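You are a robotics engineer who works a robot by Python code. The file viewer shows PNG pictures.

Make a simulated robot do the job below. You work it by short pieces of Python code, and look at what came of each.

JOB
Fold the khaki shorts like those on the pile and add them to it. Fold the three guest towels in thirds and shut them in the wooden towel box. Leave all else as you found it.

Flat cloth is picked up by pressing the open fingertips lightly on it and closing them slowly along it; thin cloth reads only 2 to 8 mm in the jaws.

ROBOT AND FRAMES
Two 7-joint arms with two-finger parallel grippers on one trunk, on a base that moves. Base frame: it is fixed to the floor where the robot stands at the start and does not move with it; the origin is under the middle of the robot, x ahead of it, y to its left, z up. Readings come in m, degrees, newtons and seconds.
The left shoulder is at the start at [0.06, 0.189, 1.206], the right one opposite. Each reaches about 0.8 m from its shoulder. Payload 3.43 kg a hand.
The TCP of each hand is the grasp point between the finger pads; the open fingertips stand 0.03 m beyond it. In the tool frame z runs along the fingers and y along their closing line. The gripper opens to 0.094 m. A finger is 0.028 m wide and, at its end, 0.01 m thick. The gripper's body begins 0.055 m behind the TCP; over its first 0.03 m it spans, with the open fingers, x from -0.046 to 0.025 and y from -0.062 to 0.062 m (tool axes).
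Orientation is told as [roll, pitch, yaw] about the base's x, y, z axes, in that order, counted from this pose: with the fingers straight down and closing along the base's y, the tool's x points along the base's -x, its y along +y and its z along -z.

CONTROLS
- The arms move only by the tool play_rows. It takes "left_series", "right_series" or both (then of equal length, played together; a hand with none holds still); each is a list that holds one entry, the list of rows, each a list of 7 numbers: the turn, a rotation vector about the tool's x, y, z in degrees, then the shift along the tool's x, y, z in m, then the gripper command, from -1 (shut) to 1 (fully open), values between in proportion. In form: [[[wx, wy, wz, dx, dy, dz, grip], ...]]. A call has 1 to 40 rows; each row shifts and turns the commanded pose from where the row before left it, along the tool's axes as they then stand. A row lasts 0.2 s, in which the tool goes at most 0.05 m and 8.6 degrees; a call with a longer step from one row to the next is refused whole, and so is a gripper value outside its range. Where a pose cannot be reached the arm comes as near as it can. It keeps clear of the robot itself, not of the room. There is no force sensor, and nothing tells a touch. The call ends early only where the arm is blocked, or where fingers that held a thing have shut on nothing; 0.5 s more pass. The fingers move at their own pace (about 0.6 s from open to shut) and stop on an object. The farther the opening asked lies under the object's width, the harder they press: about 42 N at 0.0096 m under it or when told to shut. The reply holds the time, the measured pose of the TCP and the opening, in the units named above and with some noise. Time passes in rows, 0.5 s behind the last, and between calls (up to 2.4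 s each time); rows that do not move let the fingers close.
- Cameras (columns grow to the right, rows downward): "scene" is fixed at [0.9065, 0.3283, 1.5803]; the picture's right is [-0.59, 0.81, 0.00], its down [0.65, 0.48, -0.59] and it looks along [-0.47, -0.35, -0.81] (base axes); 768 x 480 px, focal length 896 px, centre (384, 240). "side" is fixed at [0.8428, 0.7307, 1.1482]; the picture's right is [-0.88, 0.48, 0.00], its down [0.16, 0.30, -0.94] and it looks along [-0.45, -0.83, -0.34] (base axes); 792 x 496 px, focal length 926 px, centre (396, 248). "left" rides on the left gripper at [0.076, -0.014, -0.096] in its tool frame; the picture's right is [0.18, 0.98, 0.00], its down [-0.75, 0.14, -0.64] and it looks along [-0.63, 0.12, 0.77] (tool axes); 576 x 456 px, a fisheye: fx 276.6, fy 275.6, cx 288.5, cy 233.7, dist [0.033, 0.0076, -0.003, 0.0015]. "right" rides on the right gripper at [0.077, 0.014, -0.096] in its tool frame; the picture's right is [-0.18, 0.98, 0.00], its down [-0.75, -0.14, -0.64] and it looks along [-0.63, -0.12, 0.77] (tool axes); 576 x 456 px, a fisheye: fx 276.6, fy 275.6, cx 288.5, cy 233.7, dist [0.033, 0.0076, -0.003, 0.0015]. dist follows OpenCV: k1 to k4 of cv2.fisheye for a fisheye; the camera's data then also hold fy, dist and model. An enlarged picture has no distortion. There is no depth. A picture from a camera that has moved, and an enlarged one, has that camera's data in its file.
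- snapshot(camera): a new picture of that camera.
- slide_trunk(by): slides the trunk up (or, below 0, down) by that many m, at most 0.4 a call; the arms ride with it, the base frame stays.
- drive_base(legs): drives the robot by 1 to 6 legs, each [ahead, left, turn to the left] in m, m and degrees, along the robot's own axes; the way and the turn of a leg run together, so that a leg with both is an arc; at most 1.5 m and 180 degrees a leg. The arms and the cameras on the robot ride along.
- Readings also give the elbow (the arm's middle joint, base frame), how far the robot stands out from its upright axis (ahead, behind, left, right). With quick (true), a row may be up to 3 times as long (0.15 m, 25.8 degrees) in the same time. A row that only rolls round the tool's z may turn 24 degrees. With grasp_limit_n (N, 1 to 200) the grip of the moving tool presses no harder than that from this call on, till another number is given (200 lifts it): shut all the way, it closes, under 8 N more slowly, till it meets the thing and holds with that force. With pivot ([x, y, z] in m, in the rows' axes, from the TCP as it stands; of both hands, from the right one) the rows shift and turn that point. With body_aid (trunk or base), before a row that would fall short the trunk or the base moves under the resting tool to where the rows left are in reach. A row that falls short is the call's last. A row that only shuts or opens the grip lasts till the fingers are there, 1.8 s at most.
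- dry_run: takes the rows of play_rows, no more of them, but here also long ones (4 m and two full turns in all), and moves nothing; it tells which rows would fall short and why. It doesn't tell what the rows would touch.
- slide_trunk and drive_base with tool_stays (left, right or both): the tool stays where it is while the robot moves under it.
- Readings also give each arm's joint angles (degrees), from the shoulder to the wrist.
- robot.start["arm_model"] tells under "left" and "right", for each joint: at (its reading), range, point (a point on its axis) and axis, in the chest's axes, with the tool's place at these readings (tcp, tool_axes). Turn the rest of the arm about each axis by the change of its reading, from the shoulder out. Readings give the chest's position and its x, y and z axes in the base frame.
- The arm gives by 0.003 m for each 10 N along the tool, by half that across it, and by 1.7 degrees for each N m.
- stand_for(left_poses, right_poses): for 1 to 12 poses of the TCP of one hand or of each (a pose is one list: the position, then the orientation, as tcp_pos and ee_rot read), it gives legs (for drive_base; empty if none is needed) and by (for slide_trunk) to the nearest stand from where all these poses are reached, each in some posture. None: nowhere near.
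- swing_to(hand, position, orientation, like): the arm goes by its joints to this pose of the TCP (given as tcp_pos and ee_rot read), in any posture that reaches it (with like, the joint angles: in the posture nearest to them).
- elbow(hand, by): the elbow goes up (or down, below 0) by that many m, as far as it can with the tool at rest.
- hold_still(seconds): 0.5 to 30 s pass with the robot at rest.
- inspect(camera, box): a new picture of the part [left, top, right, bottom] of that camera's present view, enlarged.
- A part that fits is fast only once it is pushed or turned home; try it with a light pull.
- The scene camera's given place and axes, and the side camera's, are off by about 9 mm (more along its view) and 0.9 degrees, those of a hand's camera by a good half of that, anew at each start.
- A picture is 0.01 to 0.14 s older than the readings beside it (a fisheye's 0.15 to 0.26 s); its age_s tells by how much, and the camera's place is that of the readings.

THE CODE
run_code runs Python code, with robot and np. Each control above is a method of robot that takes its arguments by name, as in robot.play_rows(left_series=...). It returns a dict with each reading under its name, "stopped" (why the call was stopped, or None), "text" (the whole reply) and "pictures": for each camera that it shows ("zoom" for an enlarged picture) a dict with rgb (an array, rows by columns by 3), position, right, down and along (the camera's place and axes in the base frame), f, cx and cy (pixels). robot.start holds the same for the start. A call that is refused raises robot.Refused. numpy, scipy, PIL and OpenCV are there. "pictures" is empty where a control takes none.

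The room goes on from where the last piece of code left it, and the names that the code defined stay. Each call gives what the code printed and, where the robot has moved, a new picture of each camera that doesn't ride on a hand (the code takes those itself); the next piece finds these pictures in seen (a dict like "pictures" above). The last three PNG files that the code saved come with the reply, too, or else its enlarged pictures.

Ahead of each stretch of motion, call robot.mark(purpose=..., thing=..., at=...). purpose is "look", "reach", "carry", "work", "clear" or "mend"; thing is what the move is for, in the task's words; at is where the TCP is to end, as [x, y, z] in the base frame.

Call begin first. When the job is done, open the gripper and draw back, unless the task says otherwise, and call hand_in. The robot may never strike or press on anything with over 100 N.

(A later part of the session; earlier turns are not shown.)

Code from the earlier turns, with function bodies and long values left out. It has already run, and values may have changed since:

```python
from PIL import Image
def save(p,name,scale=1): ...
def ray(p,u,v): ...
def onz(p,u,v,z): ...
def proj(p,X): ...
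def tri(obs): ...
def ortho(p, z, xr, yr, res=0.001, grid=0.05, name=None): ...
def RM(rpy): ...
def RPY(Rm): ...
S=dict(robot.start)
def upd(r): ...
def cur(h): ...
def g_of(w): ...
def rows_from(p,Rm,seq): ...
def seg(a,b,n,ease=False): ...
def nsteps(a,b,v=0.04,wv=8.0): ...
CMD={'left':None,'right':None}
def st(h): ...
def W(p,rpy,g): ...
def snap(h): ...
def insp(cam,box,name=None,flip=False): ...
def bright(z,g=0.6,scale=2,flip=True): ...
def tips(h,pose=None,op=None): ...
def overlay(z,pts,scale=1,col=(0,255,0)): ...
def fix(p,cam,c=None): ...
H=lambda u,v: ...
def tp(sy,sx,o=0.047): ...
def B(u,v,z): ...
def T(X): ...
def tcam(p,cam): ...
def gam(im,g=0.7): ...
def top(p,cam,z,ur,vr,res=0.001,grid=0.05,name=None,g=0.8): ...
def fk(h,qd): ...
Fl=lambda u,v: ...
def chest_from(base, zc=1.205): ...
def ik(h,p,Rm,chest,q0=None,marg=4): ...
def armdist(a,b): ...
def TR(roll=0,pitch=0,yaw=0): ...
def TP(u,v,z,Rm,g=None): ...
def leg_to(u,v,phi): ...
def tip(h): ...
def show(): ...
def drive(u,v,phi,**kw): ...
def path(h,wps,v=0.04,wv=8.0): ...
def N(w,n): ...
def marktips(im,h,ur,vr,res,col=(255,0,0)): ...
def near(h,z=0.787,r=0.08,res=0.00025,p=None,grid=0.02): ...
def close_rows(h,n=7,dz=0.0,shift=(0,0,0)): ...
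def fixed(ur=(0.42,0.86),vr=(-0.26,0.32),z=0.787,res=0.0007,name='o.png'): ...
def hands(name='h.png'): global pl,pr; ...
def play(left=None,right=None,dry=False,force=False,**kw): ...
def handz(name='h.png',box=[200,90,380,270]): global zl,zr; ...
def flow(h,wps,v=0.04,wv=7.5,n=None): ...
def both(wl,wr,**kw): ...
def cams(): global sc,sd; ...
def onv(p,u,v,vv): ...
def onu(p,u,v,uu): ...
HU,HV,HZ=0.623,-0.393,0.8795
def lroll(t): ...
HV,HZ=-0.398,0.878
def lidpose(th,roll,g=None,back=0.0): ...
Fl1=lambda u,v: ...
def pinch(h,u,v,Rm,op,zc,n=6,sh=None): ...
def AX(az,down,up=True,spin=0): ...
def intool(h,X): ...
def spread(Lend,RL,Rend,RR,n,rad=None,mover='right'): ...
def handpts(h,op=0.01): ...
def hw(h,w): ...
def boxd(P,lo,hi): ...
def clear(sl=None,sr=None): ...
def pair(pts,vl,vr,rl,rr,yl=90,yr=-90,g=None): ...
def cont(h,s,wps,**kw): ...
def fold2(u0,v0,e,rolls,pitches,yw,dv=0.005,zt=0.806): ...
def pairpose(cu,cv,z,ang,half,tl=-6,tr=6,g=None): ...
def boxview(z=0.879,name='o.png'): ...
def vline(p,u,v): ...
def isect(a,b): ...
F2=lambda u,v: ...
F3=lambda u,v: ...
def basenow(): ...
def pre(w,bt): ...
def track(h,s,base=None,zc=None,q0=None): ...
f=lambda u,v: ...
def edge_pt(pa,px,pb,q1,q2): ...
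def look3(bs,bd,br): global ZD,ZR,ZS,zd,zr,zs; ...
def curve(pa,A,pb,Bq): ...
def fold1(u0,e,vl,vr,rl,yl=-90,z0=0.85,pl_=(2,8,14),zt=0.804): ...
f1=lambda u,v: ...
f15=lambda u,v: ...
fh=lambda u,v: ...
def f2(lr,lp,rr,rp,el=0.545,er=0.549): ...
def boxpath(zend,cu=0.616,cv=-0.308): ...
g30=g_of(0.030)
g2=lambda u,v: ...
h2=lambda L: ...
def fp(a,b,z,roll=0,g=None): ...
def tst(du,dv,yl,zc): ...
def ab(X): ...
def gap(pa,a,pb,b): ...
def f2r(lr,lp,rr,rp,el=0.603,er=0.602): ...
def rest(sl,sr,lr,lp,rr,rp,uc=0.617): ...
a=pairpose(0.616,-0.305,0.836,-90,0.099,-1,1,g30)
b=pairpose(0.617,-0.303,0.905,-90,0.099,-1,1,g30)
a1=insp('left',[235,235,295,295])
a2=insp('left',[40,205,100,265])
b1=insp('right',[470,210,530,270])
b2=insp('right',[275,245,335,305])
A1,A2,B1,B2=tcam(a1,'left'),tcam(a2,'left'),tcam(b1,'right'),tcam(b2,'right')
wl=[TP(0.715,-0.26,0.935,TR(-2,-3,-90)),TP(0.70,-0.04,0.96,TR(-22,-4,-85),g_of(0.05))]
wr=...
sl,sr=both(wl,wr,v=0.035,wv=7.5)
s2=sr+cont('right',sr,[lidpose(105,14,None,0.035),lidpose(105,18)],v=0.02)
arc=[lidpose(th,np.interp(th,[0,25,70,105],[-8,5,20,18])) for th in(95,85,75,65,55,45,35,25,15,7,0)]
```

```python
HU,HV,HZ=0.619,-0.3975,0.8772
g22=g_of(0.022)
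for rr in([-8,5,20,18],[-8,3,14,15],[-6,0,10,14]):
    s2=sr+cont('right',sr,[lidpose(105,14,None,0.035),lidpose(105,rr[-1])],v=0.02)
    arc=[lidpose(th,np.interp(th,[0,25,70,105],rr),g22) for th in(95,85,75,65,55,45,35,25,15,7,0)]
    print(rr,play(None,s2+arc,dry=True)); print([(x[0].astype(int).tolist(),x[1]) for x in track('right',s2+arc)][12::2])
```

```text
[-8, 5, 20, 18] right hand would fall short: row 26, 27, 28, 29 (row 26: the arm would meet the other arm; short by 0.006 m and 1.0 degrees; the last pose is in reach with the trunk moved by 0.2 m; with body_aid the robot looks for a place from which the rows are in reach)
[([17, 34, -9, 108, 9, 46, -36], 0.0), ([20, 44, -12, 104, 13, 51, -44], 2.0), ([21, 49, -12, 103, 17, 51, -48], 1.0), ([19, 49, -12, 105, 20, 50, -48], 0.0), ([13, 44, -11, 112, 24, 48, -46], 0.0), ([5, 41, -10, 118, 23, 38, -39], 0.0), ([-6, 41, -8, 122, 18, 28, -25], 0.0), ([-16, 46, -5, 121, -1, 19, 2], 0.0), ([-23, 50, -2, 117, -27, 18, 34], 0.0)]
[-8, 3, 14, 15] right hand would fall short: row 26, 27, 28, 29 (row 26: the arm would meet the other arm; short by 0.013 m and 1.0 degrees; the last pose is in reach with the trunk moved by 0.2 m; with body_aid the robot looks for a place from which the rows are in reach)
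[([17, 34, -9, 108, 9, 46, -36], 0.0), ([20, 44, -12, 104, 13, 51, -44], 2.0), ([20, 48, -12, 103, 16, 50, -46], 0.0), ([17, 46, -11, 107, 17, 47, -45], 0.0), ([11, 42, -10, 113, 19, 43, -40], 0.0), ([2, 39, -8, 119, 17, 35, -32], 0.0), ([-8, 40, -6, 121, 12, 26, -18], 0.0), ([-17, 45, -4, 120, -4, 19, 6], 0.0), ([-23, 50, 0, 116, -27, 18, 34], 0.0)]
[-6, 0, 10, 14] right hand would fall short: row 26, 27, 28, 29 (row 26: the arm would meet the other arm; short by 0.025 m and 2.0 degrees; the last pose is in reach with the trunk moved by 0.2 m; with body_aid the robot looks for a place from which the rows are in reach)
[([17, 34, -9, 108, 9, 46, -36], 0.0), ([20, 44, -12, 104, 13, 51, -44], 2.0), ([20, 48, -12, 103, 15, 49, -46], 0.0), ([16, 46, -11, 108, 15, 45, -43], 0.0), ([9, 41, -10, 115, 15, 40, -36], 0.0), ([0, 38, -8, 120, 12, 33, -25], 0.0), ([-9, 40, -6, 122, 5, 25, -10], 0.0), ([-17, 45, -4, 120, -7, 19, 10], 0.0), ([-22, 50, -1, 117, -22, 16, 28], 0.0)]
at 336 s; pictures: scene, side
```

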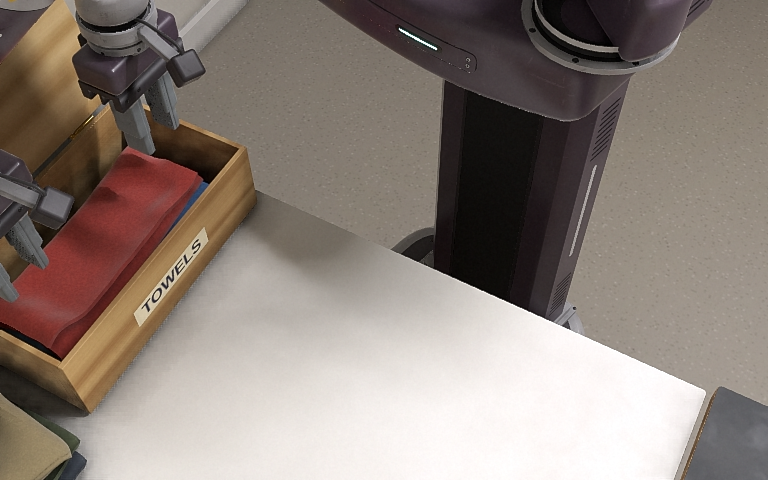

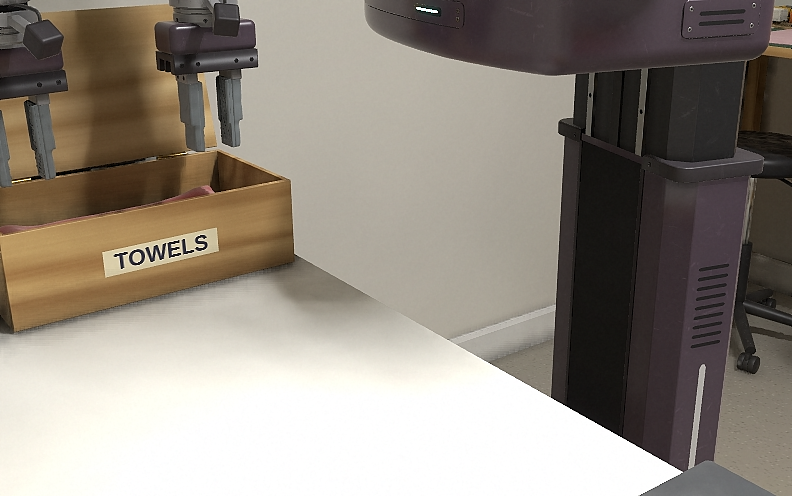

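```python
def lp(th,roll,g=None,back=0.0,pitch=-5):
    a=np.radians(th); dv,dz=0.1435,0.0372
    v=HV+dv*np.cos(a)-dz*np.sin(a); z=HZ+dv*np.sin(a)+dz*np.cos(a)
    Rm=TR(roll,pitch,0)
    return (B(HU,v,z)+Rm[:,2]*(0.013-0.03-back),Rm,g)
g26=g_of(0.026)
wl=[TP(0.715,-0.26,0.935,TR(-2,-3,-90)),TP(0.70,-0.03,0.96,TR(-24,-4,-85),g_of(0.094))]
wr=[TP(0.55,-0.305,0.985,TR(1,-4,-80)),TP(0.60,-0.37,1.075,TR(2,-8,-40)),TP(0.616,-0.47,1.075,TR(5,-7,-3),g26),lp(105,12,g26,0.06)]
sl,sr=both(wl,wr,v=0.035,wv=7.5)
s2=sr+cont('right',sr,[lp(105,16)],v=0.02)
arc=[lp(th,np.interp(th,[0,25,70,105],[-8,5,20,16]),g22) for th in(95,85,75,65,55,45,35,25,15,7,0)]
print(len(sl),clear(sl,sr),play(sl,s2+arc,dry=True))
robot.mark(purpose='reach',thing='lid of the towel box',at=lp(105,16)[0].tolist())
play(sl,sr); show()
zr=insp('right',[170,20,410,260]); ZR=tcam(zr,'right'); bright(zr,0.7,2).save('h.png')
```

```text
14 {'LboxF': (0.039, 0), 'Rlid2': (0.013, 13)} every row is in reach
t 340.1 stopped None base uv [ 0.25  -0.077] -14.9 chest z 1.2063
left tip [ 0.6996 -0.0305  0.9615] rpy [  1.7 -24.  -84.5] open 0.0934 q [10.9, 18.3, 36.9, 104.8, 61.0, 26.9, -136.8]
right tip [ 0.6151 -0.4804  1.0523] rpy [11.8 -4.8 -0.8] open 0.0273 q [21.8, 41.7, -16.2, 110.6, 16.7, 48.3, -48.3]
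at 340 s; pictures: scene, side, h.png
```

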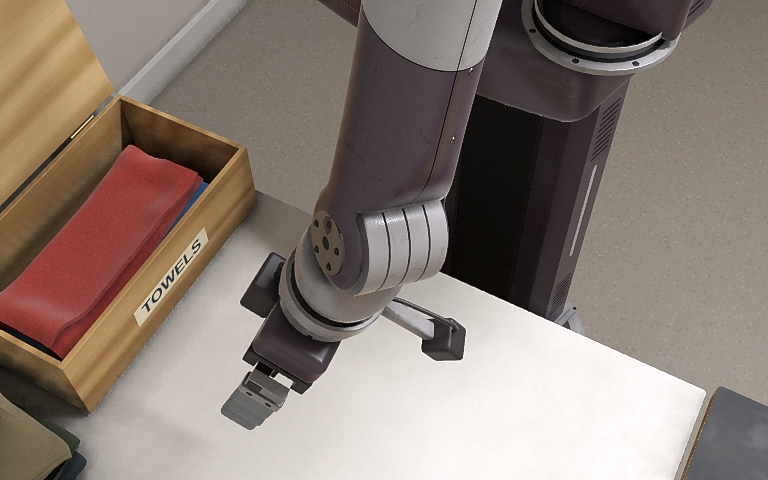

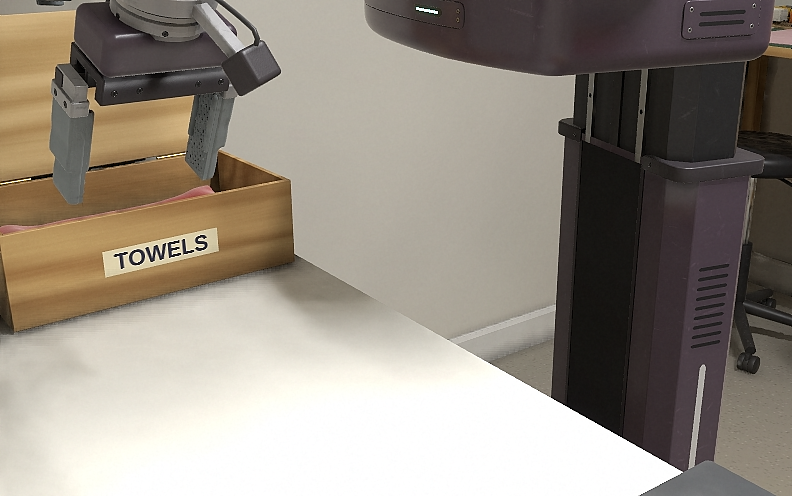

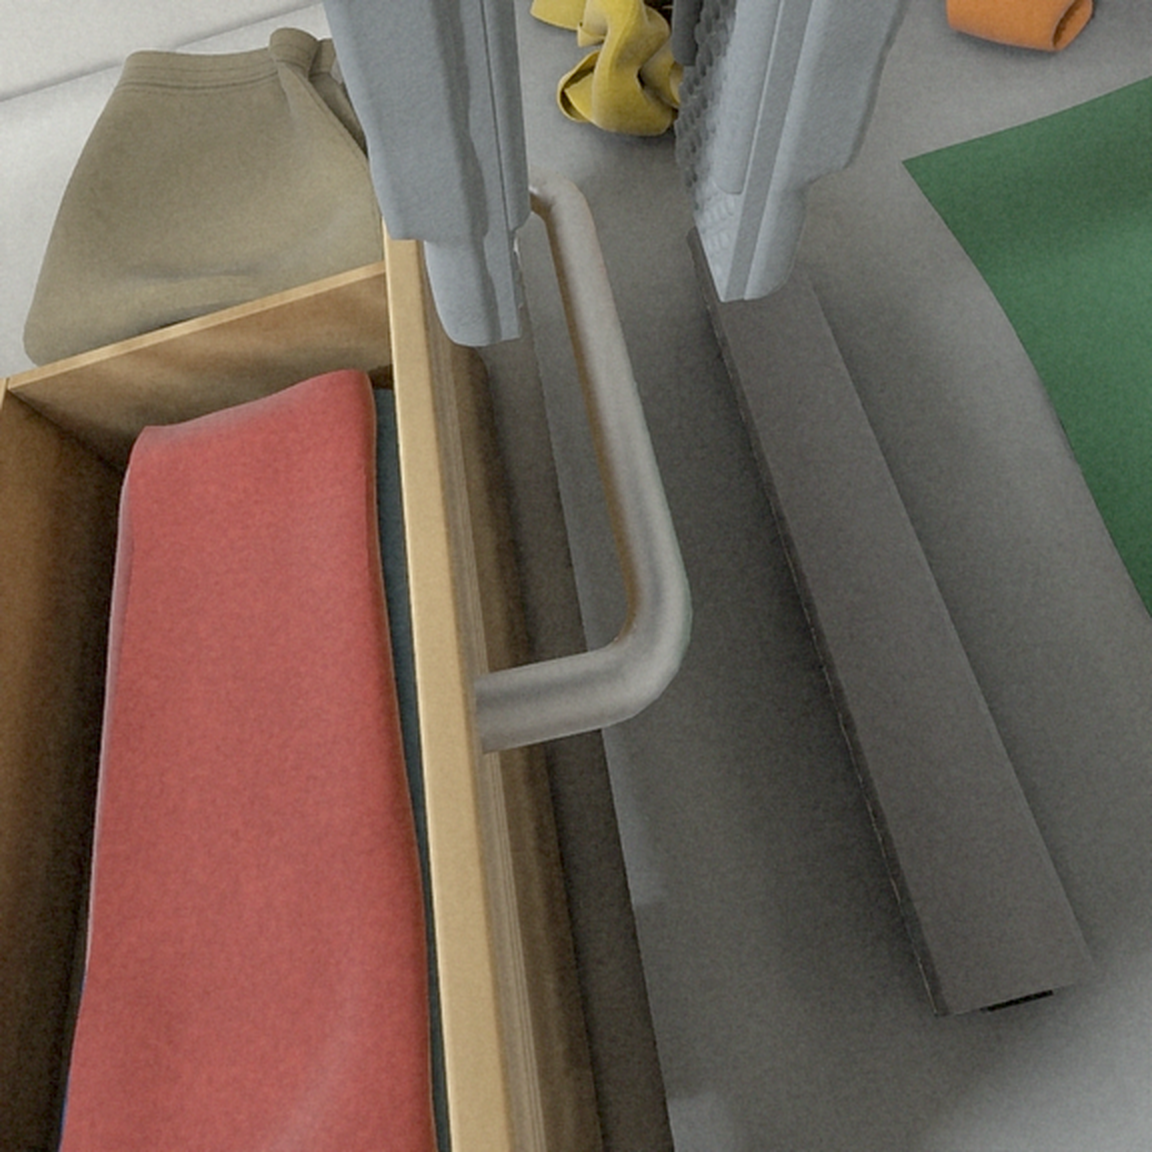

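```python
a=np.radians(105); pv,pz=HV+0.1435*np.cos(a)-0.0372*np.sin(a),HZ+0.1435*np.sin(a)+0.0372*np.cos(a); print(pv,pz)
for p in((568,205),(609,400),(657,600),(520,705)): print(onz(ZR,*Fl(*p),pz).round(4))
print('lid top edge',onz(ZR,*Fl(448,500),1.045).round(4),onz(ZR,*Fl(405,500),1.047).round(4),onz(ZR,*Fl(495,950),1.045).round(4))
```

```text
-0.4705729737101651 1.0061822875946675
[ 0.6602 -0.4714  1.0062]
[ 0.6141 -0.4708  1.0062]
[ 0.5789 -0.4713  1.0062]
[ 0.5697 -0.4475  1.0062]
lid top edge [ 0.5858 -0.4505  1.045 ] [ 0.5865 -0.4452  1.047 ] [ 0.5382 -0.451   1.045 ]
at 340 s; pictures: none, as the robot has not moved
```

```python
g18=g_of(0.018); RR=lambda th:float(np.interp(th,[0,25,70,105],[-8,5,20,16]))
s=flow('right',[lp(105,15,g22,0.02),lp(105,16,g18,-0.003)],v=0.02)
robot.mark(purpose='reach',thing='lid of the towel box',at=s[-1][0].tolist())
play(None,s); show(); z1=insp('right',[170,20,410,260])
s=[lp(th,RR(th),g18,-0.003) for th in(101,95,88,81,74,67,60,55)]
robot.mark(purpose='work',thing='lid of the towel box',at=lp(0,-8)[0].tolist())
Image.fromarray(np.array(bright(z1,0.7,1))).save('h.png')
```

```text
t 341.4 stopped None base uv [ 0.25  -0.077] -14.9 chest z 1.2063
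left tip [ 0.6989 -0.0308  0.9608] rpy [  1.7 -24.  -84.5] open 0.0934 q [10.8, 18.2, 37.1, 104.8, 61.3, 26.8, -137.1]
right tip [ 0.6214 -0.4666  0.9914] rpy [15.7 -4.7 -1.4] open 0.0173 q [21.5, 48.5, -12.5, 108.9, 23.1, 42.8, -54.0]
at 341 s; pictures: scene, side, h.png
```

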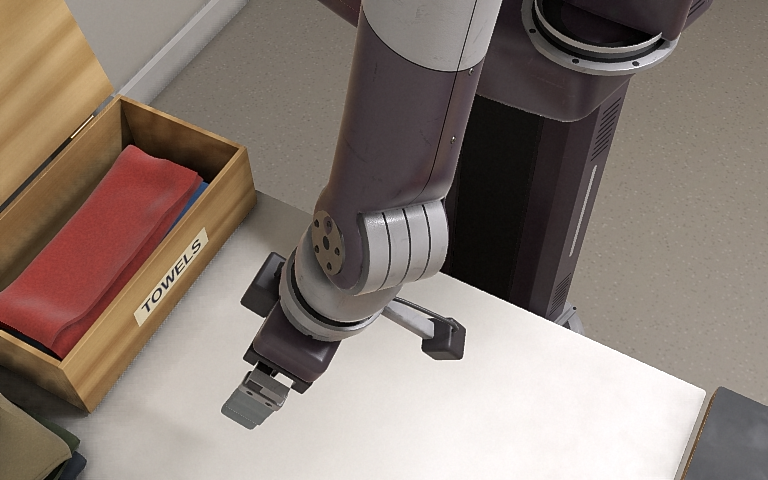

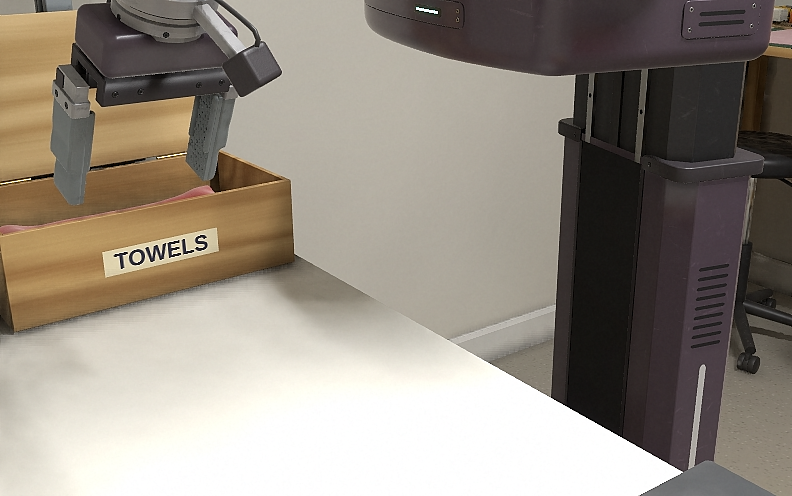

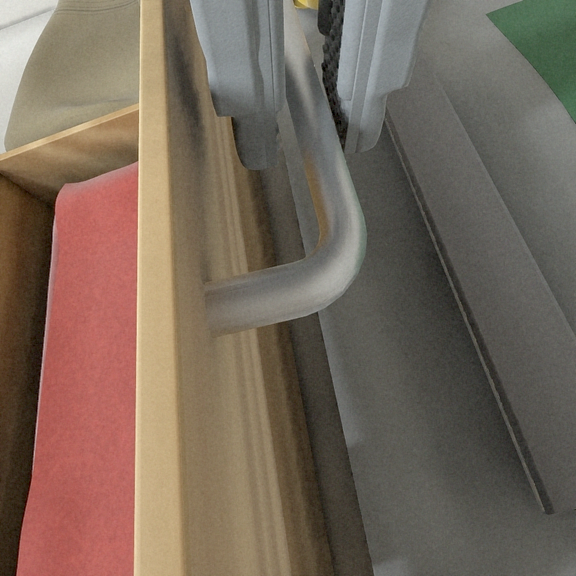

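```python
play(None,s); show(); z1=insp('right',[170,20,410,260]); pl=snap('left')
Image.fromarray(np.hstack([np.array(bright(z1,0.7,1)),np.pad(np.array(bright(pl,0.7,1)),((0,120),(0,0),(0,0)))])).save('h.png')
```

```text
t 343.5 stopped None base uv [ 0.25  -0.077] -14.9 chest z 1.2062
left tip [ 0.699  -0.0301  0.9607] rpy [  1.7 -24.  -84.5] open 0.0934 q [10.8, 18.3, 37.1, 104.7, 61.2, 26.8, -137.0]
right tip [ 0.6206 -0.341   1.0018] rpy [14.7 -4.7 -1.2] open 0.0175 q [5.0, 37.9, -8.4, 122.9, 30.6, 31.5, -46.2]
at 343 s; pictures: scene, side, h.png
```

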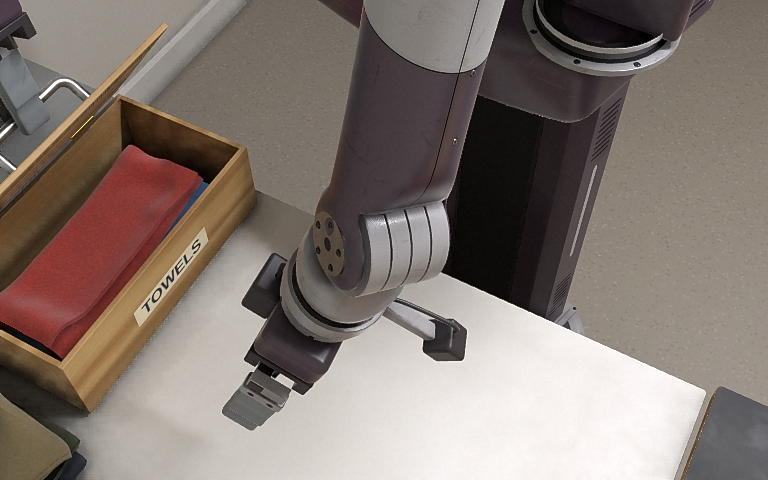

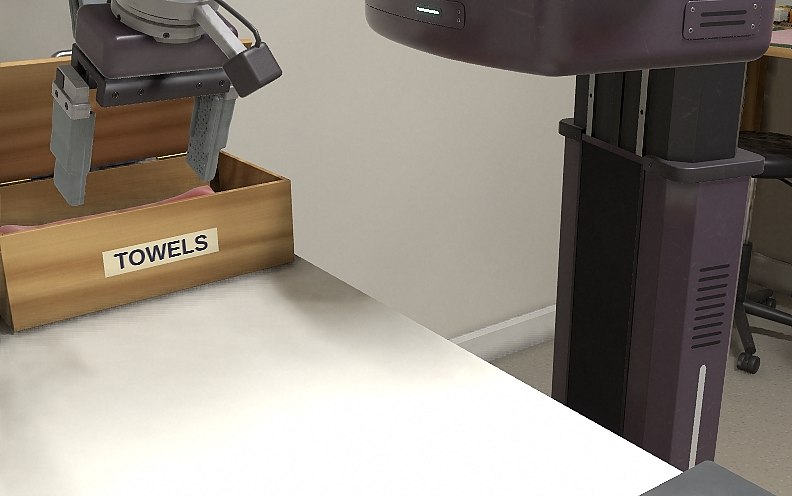

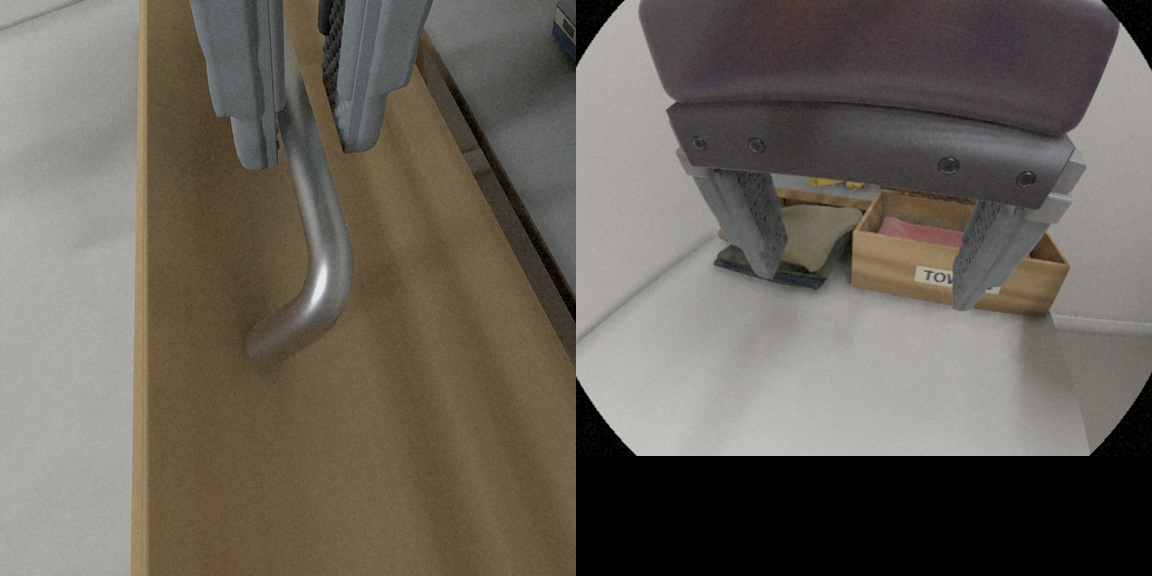

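```python
a=st('right'); play(None,[(a[0],a[1],-1.0)],grasp_limit_n=12); print(S['right_opening'])
s=[lp(th,RR(th),-1.0,-0.003) for th in(51,45,38,31,24,17,11,6)]
play(None,s); show(); z1=insp('right',[170,20,410,260]); pl=snap('left')
Image.fromarray(np.hstack([np.array(bright(z1,0.7,1)),np.pad(np.array(bright(pl,0.7,1)),((0,120),(0,0),(0,0)))])).save('h.png')
```

```text
0.0097
t 346.9 stopped None base uv [ 0.25  -0.077] -14.9 chest z 1.206
left tip [ 0.6999 -0.03    0.9607] rpy [  1.6 -24.  -84.5] open 0.0934 q [10.8, 18.3, 37.1, 104.8, 61.2, 26.8, -137.0]
right tip [ 0.6216 -0.2598  0.9135] rpy [-4.9 -5.   0.7] open 0.0097 q [-21.1, 45.3, 0.1, 122.5, -35.4, 9.2, 40.4]
at 347 s; pictures: scene, side, h.png
```

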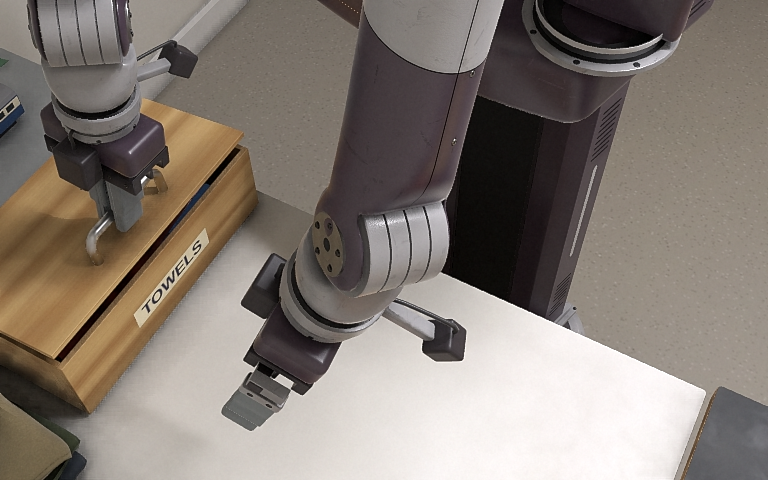

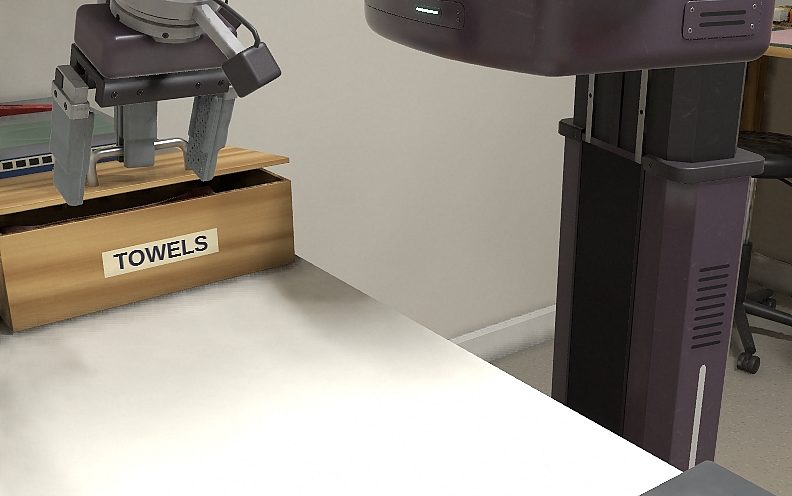

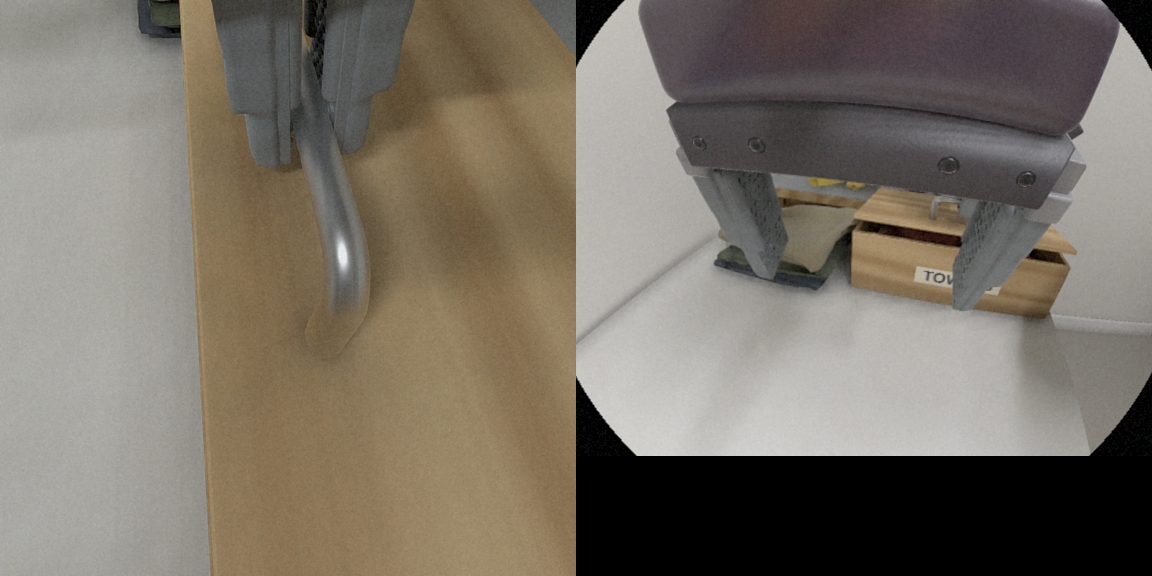

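```python
s=[lp(th,RR(max(th,0)),-1.0,-0.003) for th in(2.5,0)]
play(None,s); print(tip('right'),S['right_opening'])
robot.mark(purpose='clear',thing='lid of the towel box',at=B(0.58,-0.22,1.05).tolist())
s=path('right',[N(lp(0,-8,g_of(0.04),-0.003),1)])
s+=cont('right',s,[lp(0,-7,g_of(0.06),0.04),TP(0.585,-0.235,1.02,TR(-3,-10,0),1.0)],v=0.03)
play(None,s,grasp_limit_n=200); show()
hands(); zs=insp('scene',[0,80,320,420]); zd=insp('side',[0,130,320,340])
Image.fromarray(np.vstack([np.pad(zs['rgb'],((0,0),(0,24),(0,0))),zd['rgb']])).save('z1.png')
```

```text
[ 0.62086936 -0.25566445  0.89871687] 0.0097
t 350.0 stopped None base uv [ 0.25  -0.077] -14.9 chest z 1.2062
left tip [ 0.7001 -0.0301  0.9606] rpy [  1.6 -24.  -84.5] open 0.0934 q [10.7, 18.5, 36.9, 104.6, 61.1, 26.9, -136.7]
right tip [ 0.5856 -0.2347  1.02  ] rpy [-3.5 -9.9  0.8] open 0.0937 q [-26.0, 23.9, -3.3, 136.7, -21.3, 14.5, 30.7]
at 350 s; pictures: scene, side, h.png, z1.png
```

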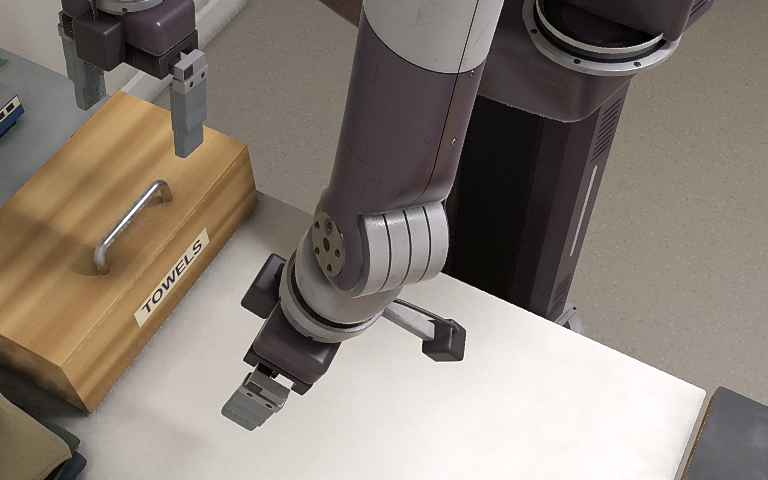

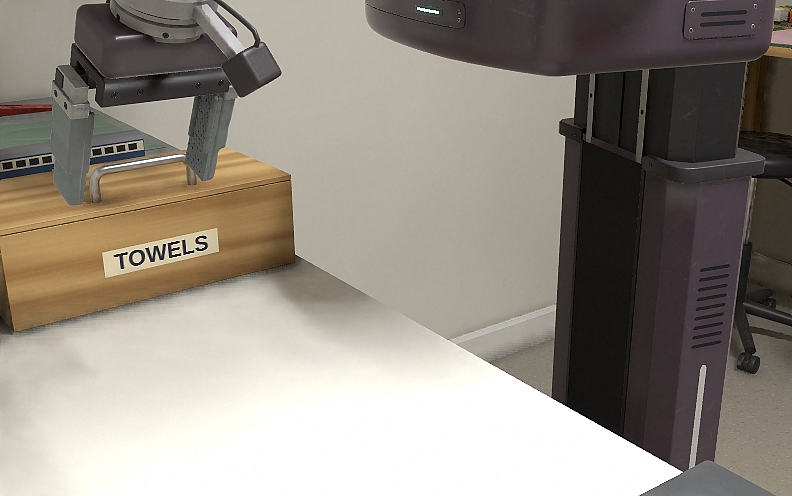

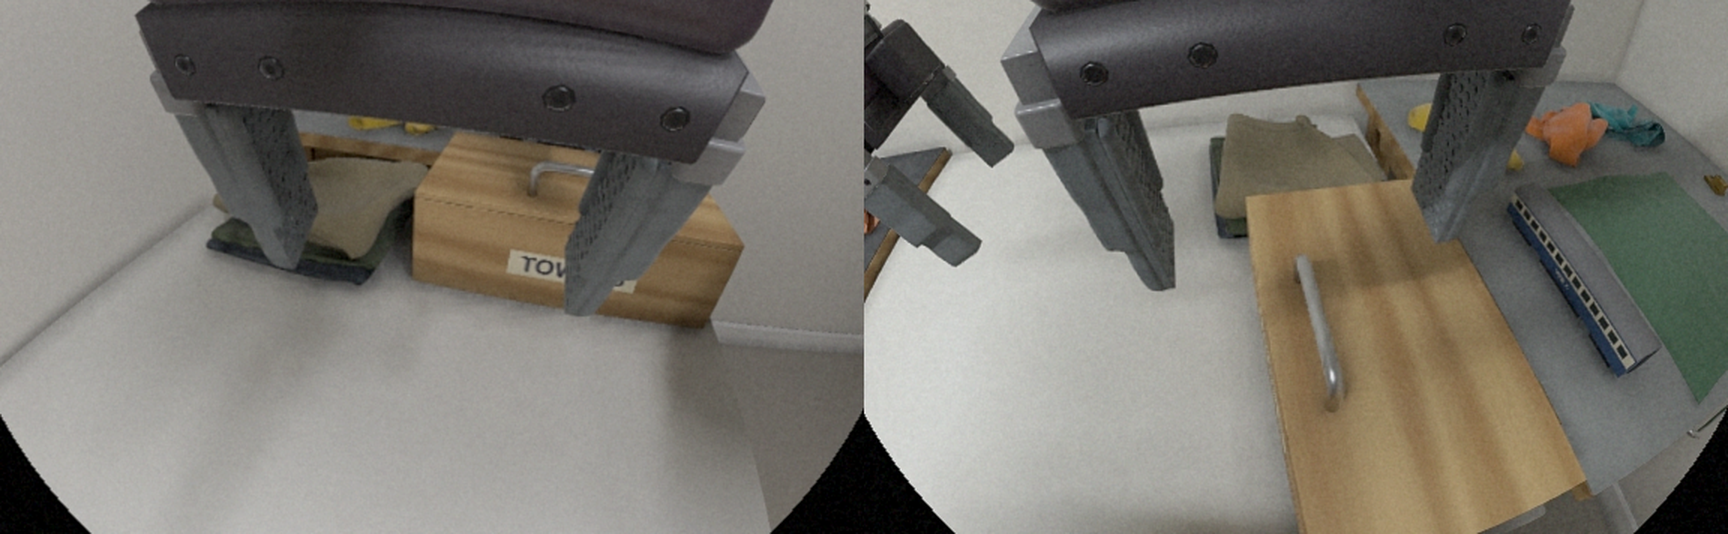

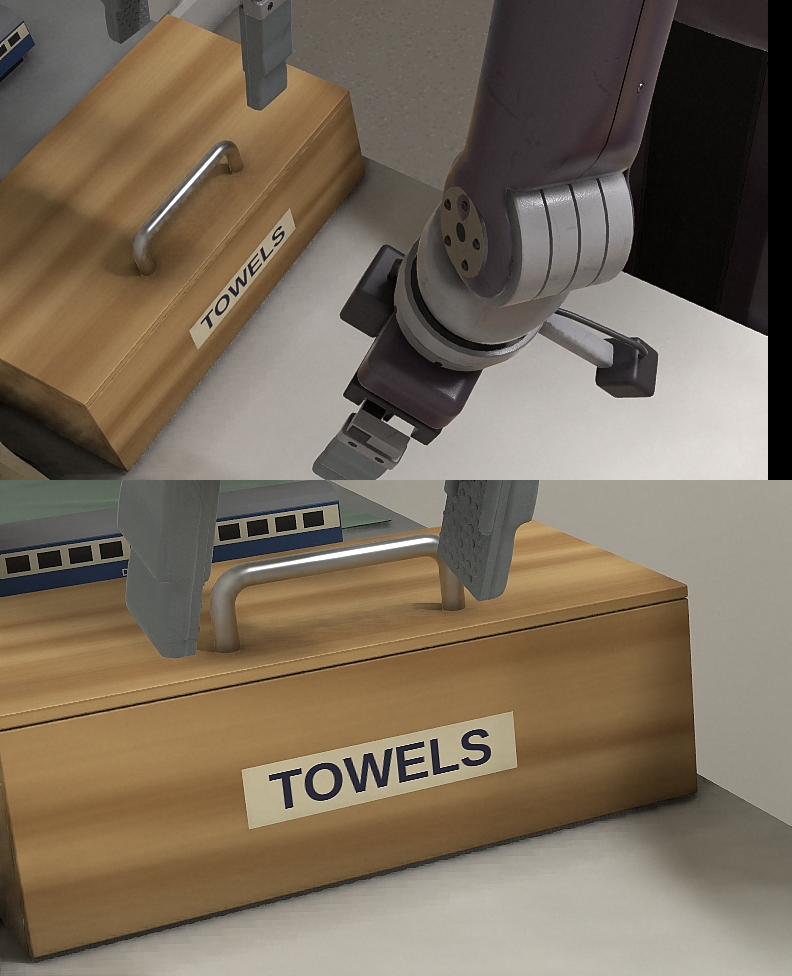

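```python
from PIL import Image
for c in ['scene','side','right']:
    r = robot.snapshot(camera=c)
    p = r['pictures'][c]
    Image.fromarray(np.asarray(p['rgb']).astype('uint8')).save(f'final_{c}.png')
print(r['text'][:1500])
```

```text
taken
at 350 s; pictures: final_scene.png, final_side.png, final_right.png
```

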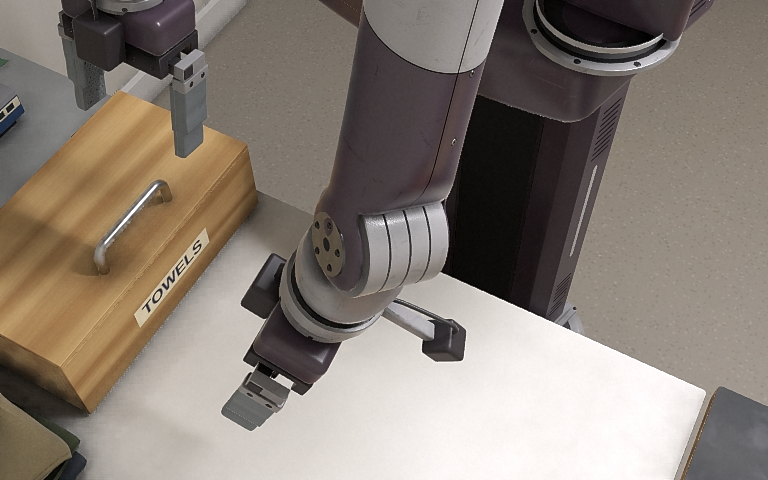

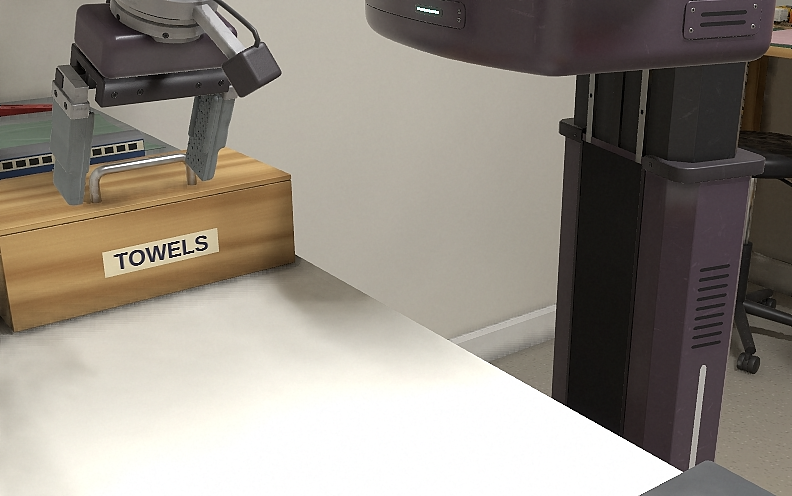

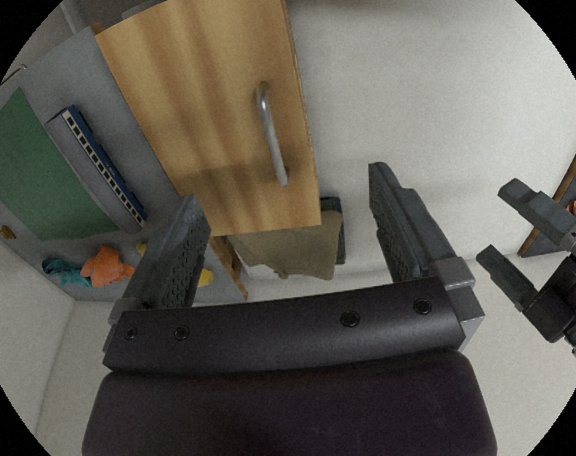

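Request:
hand_in()

```text
Handed in.
```

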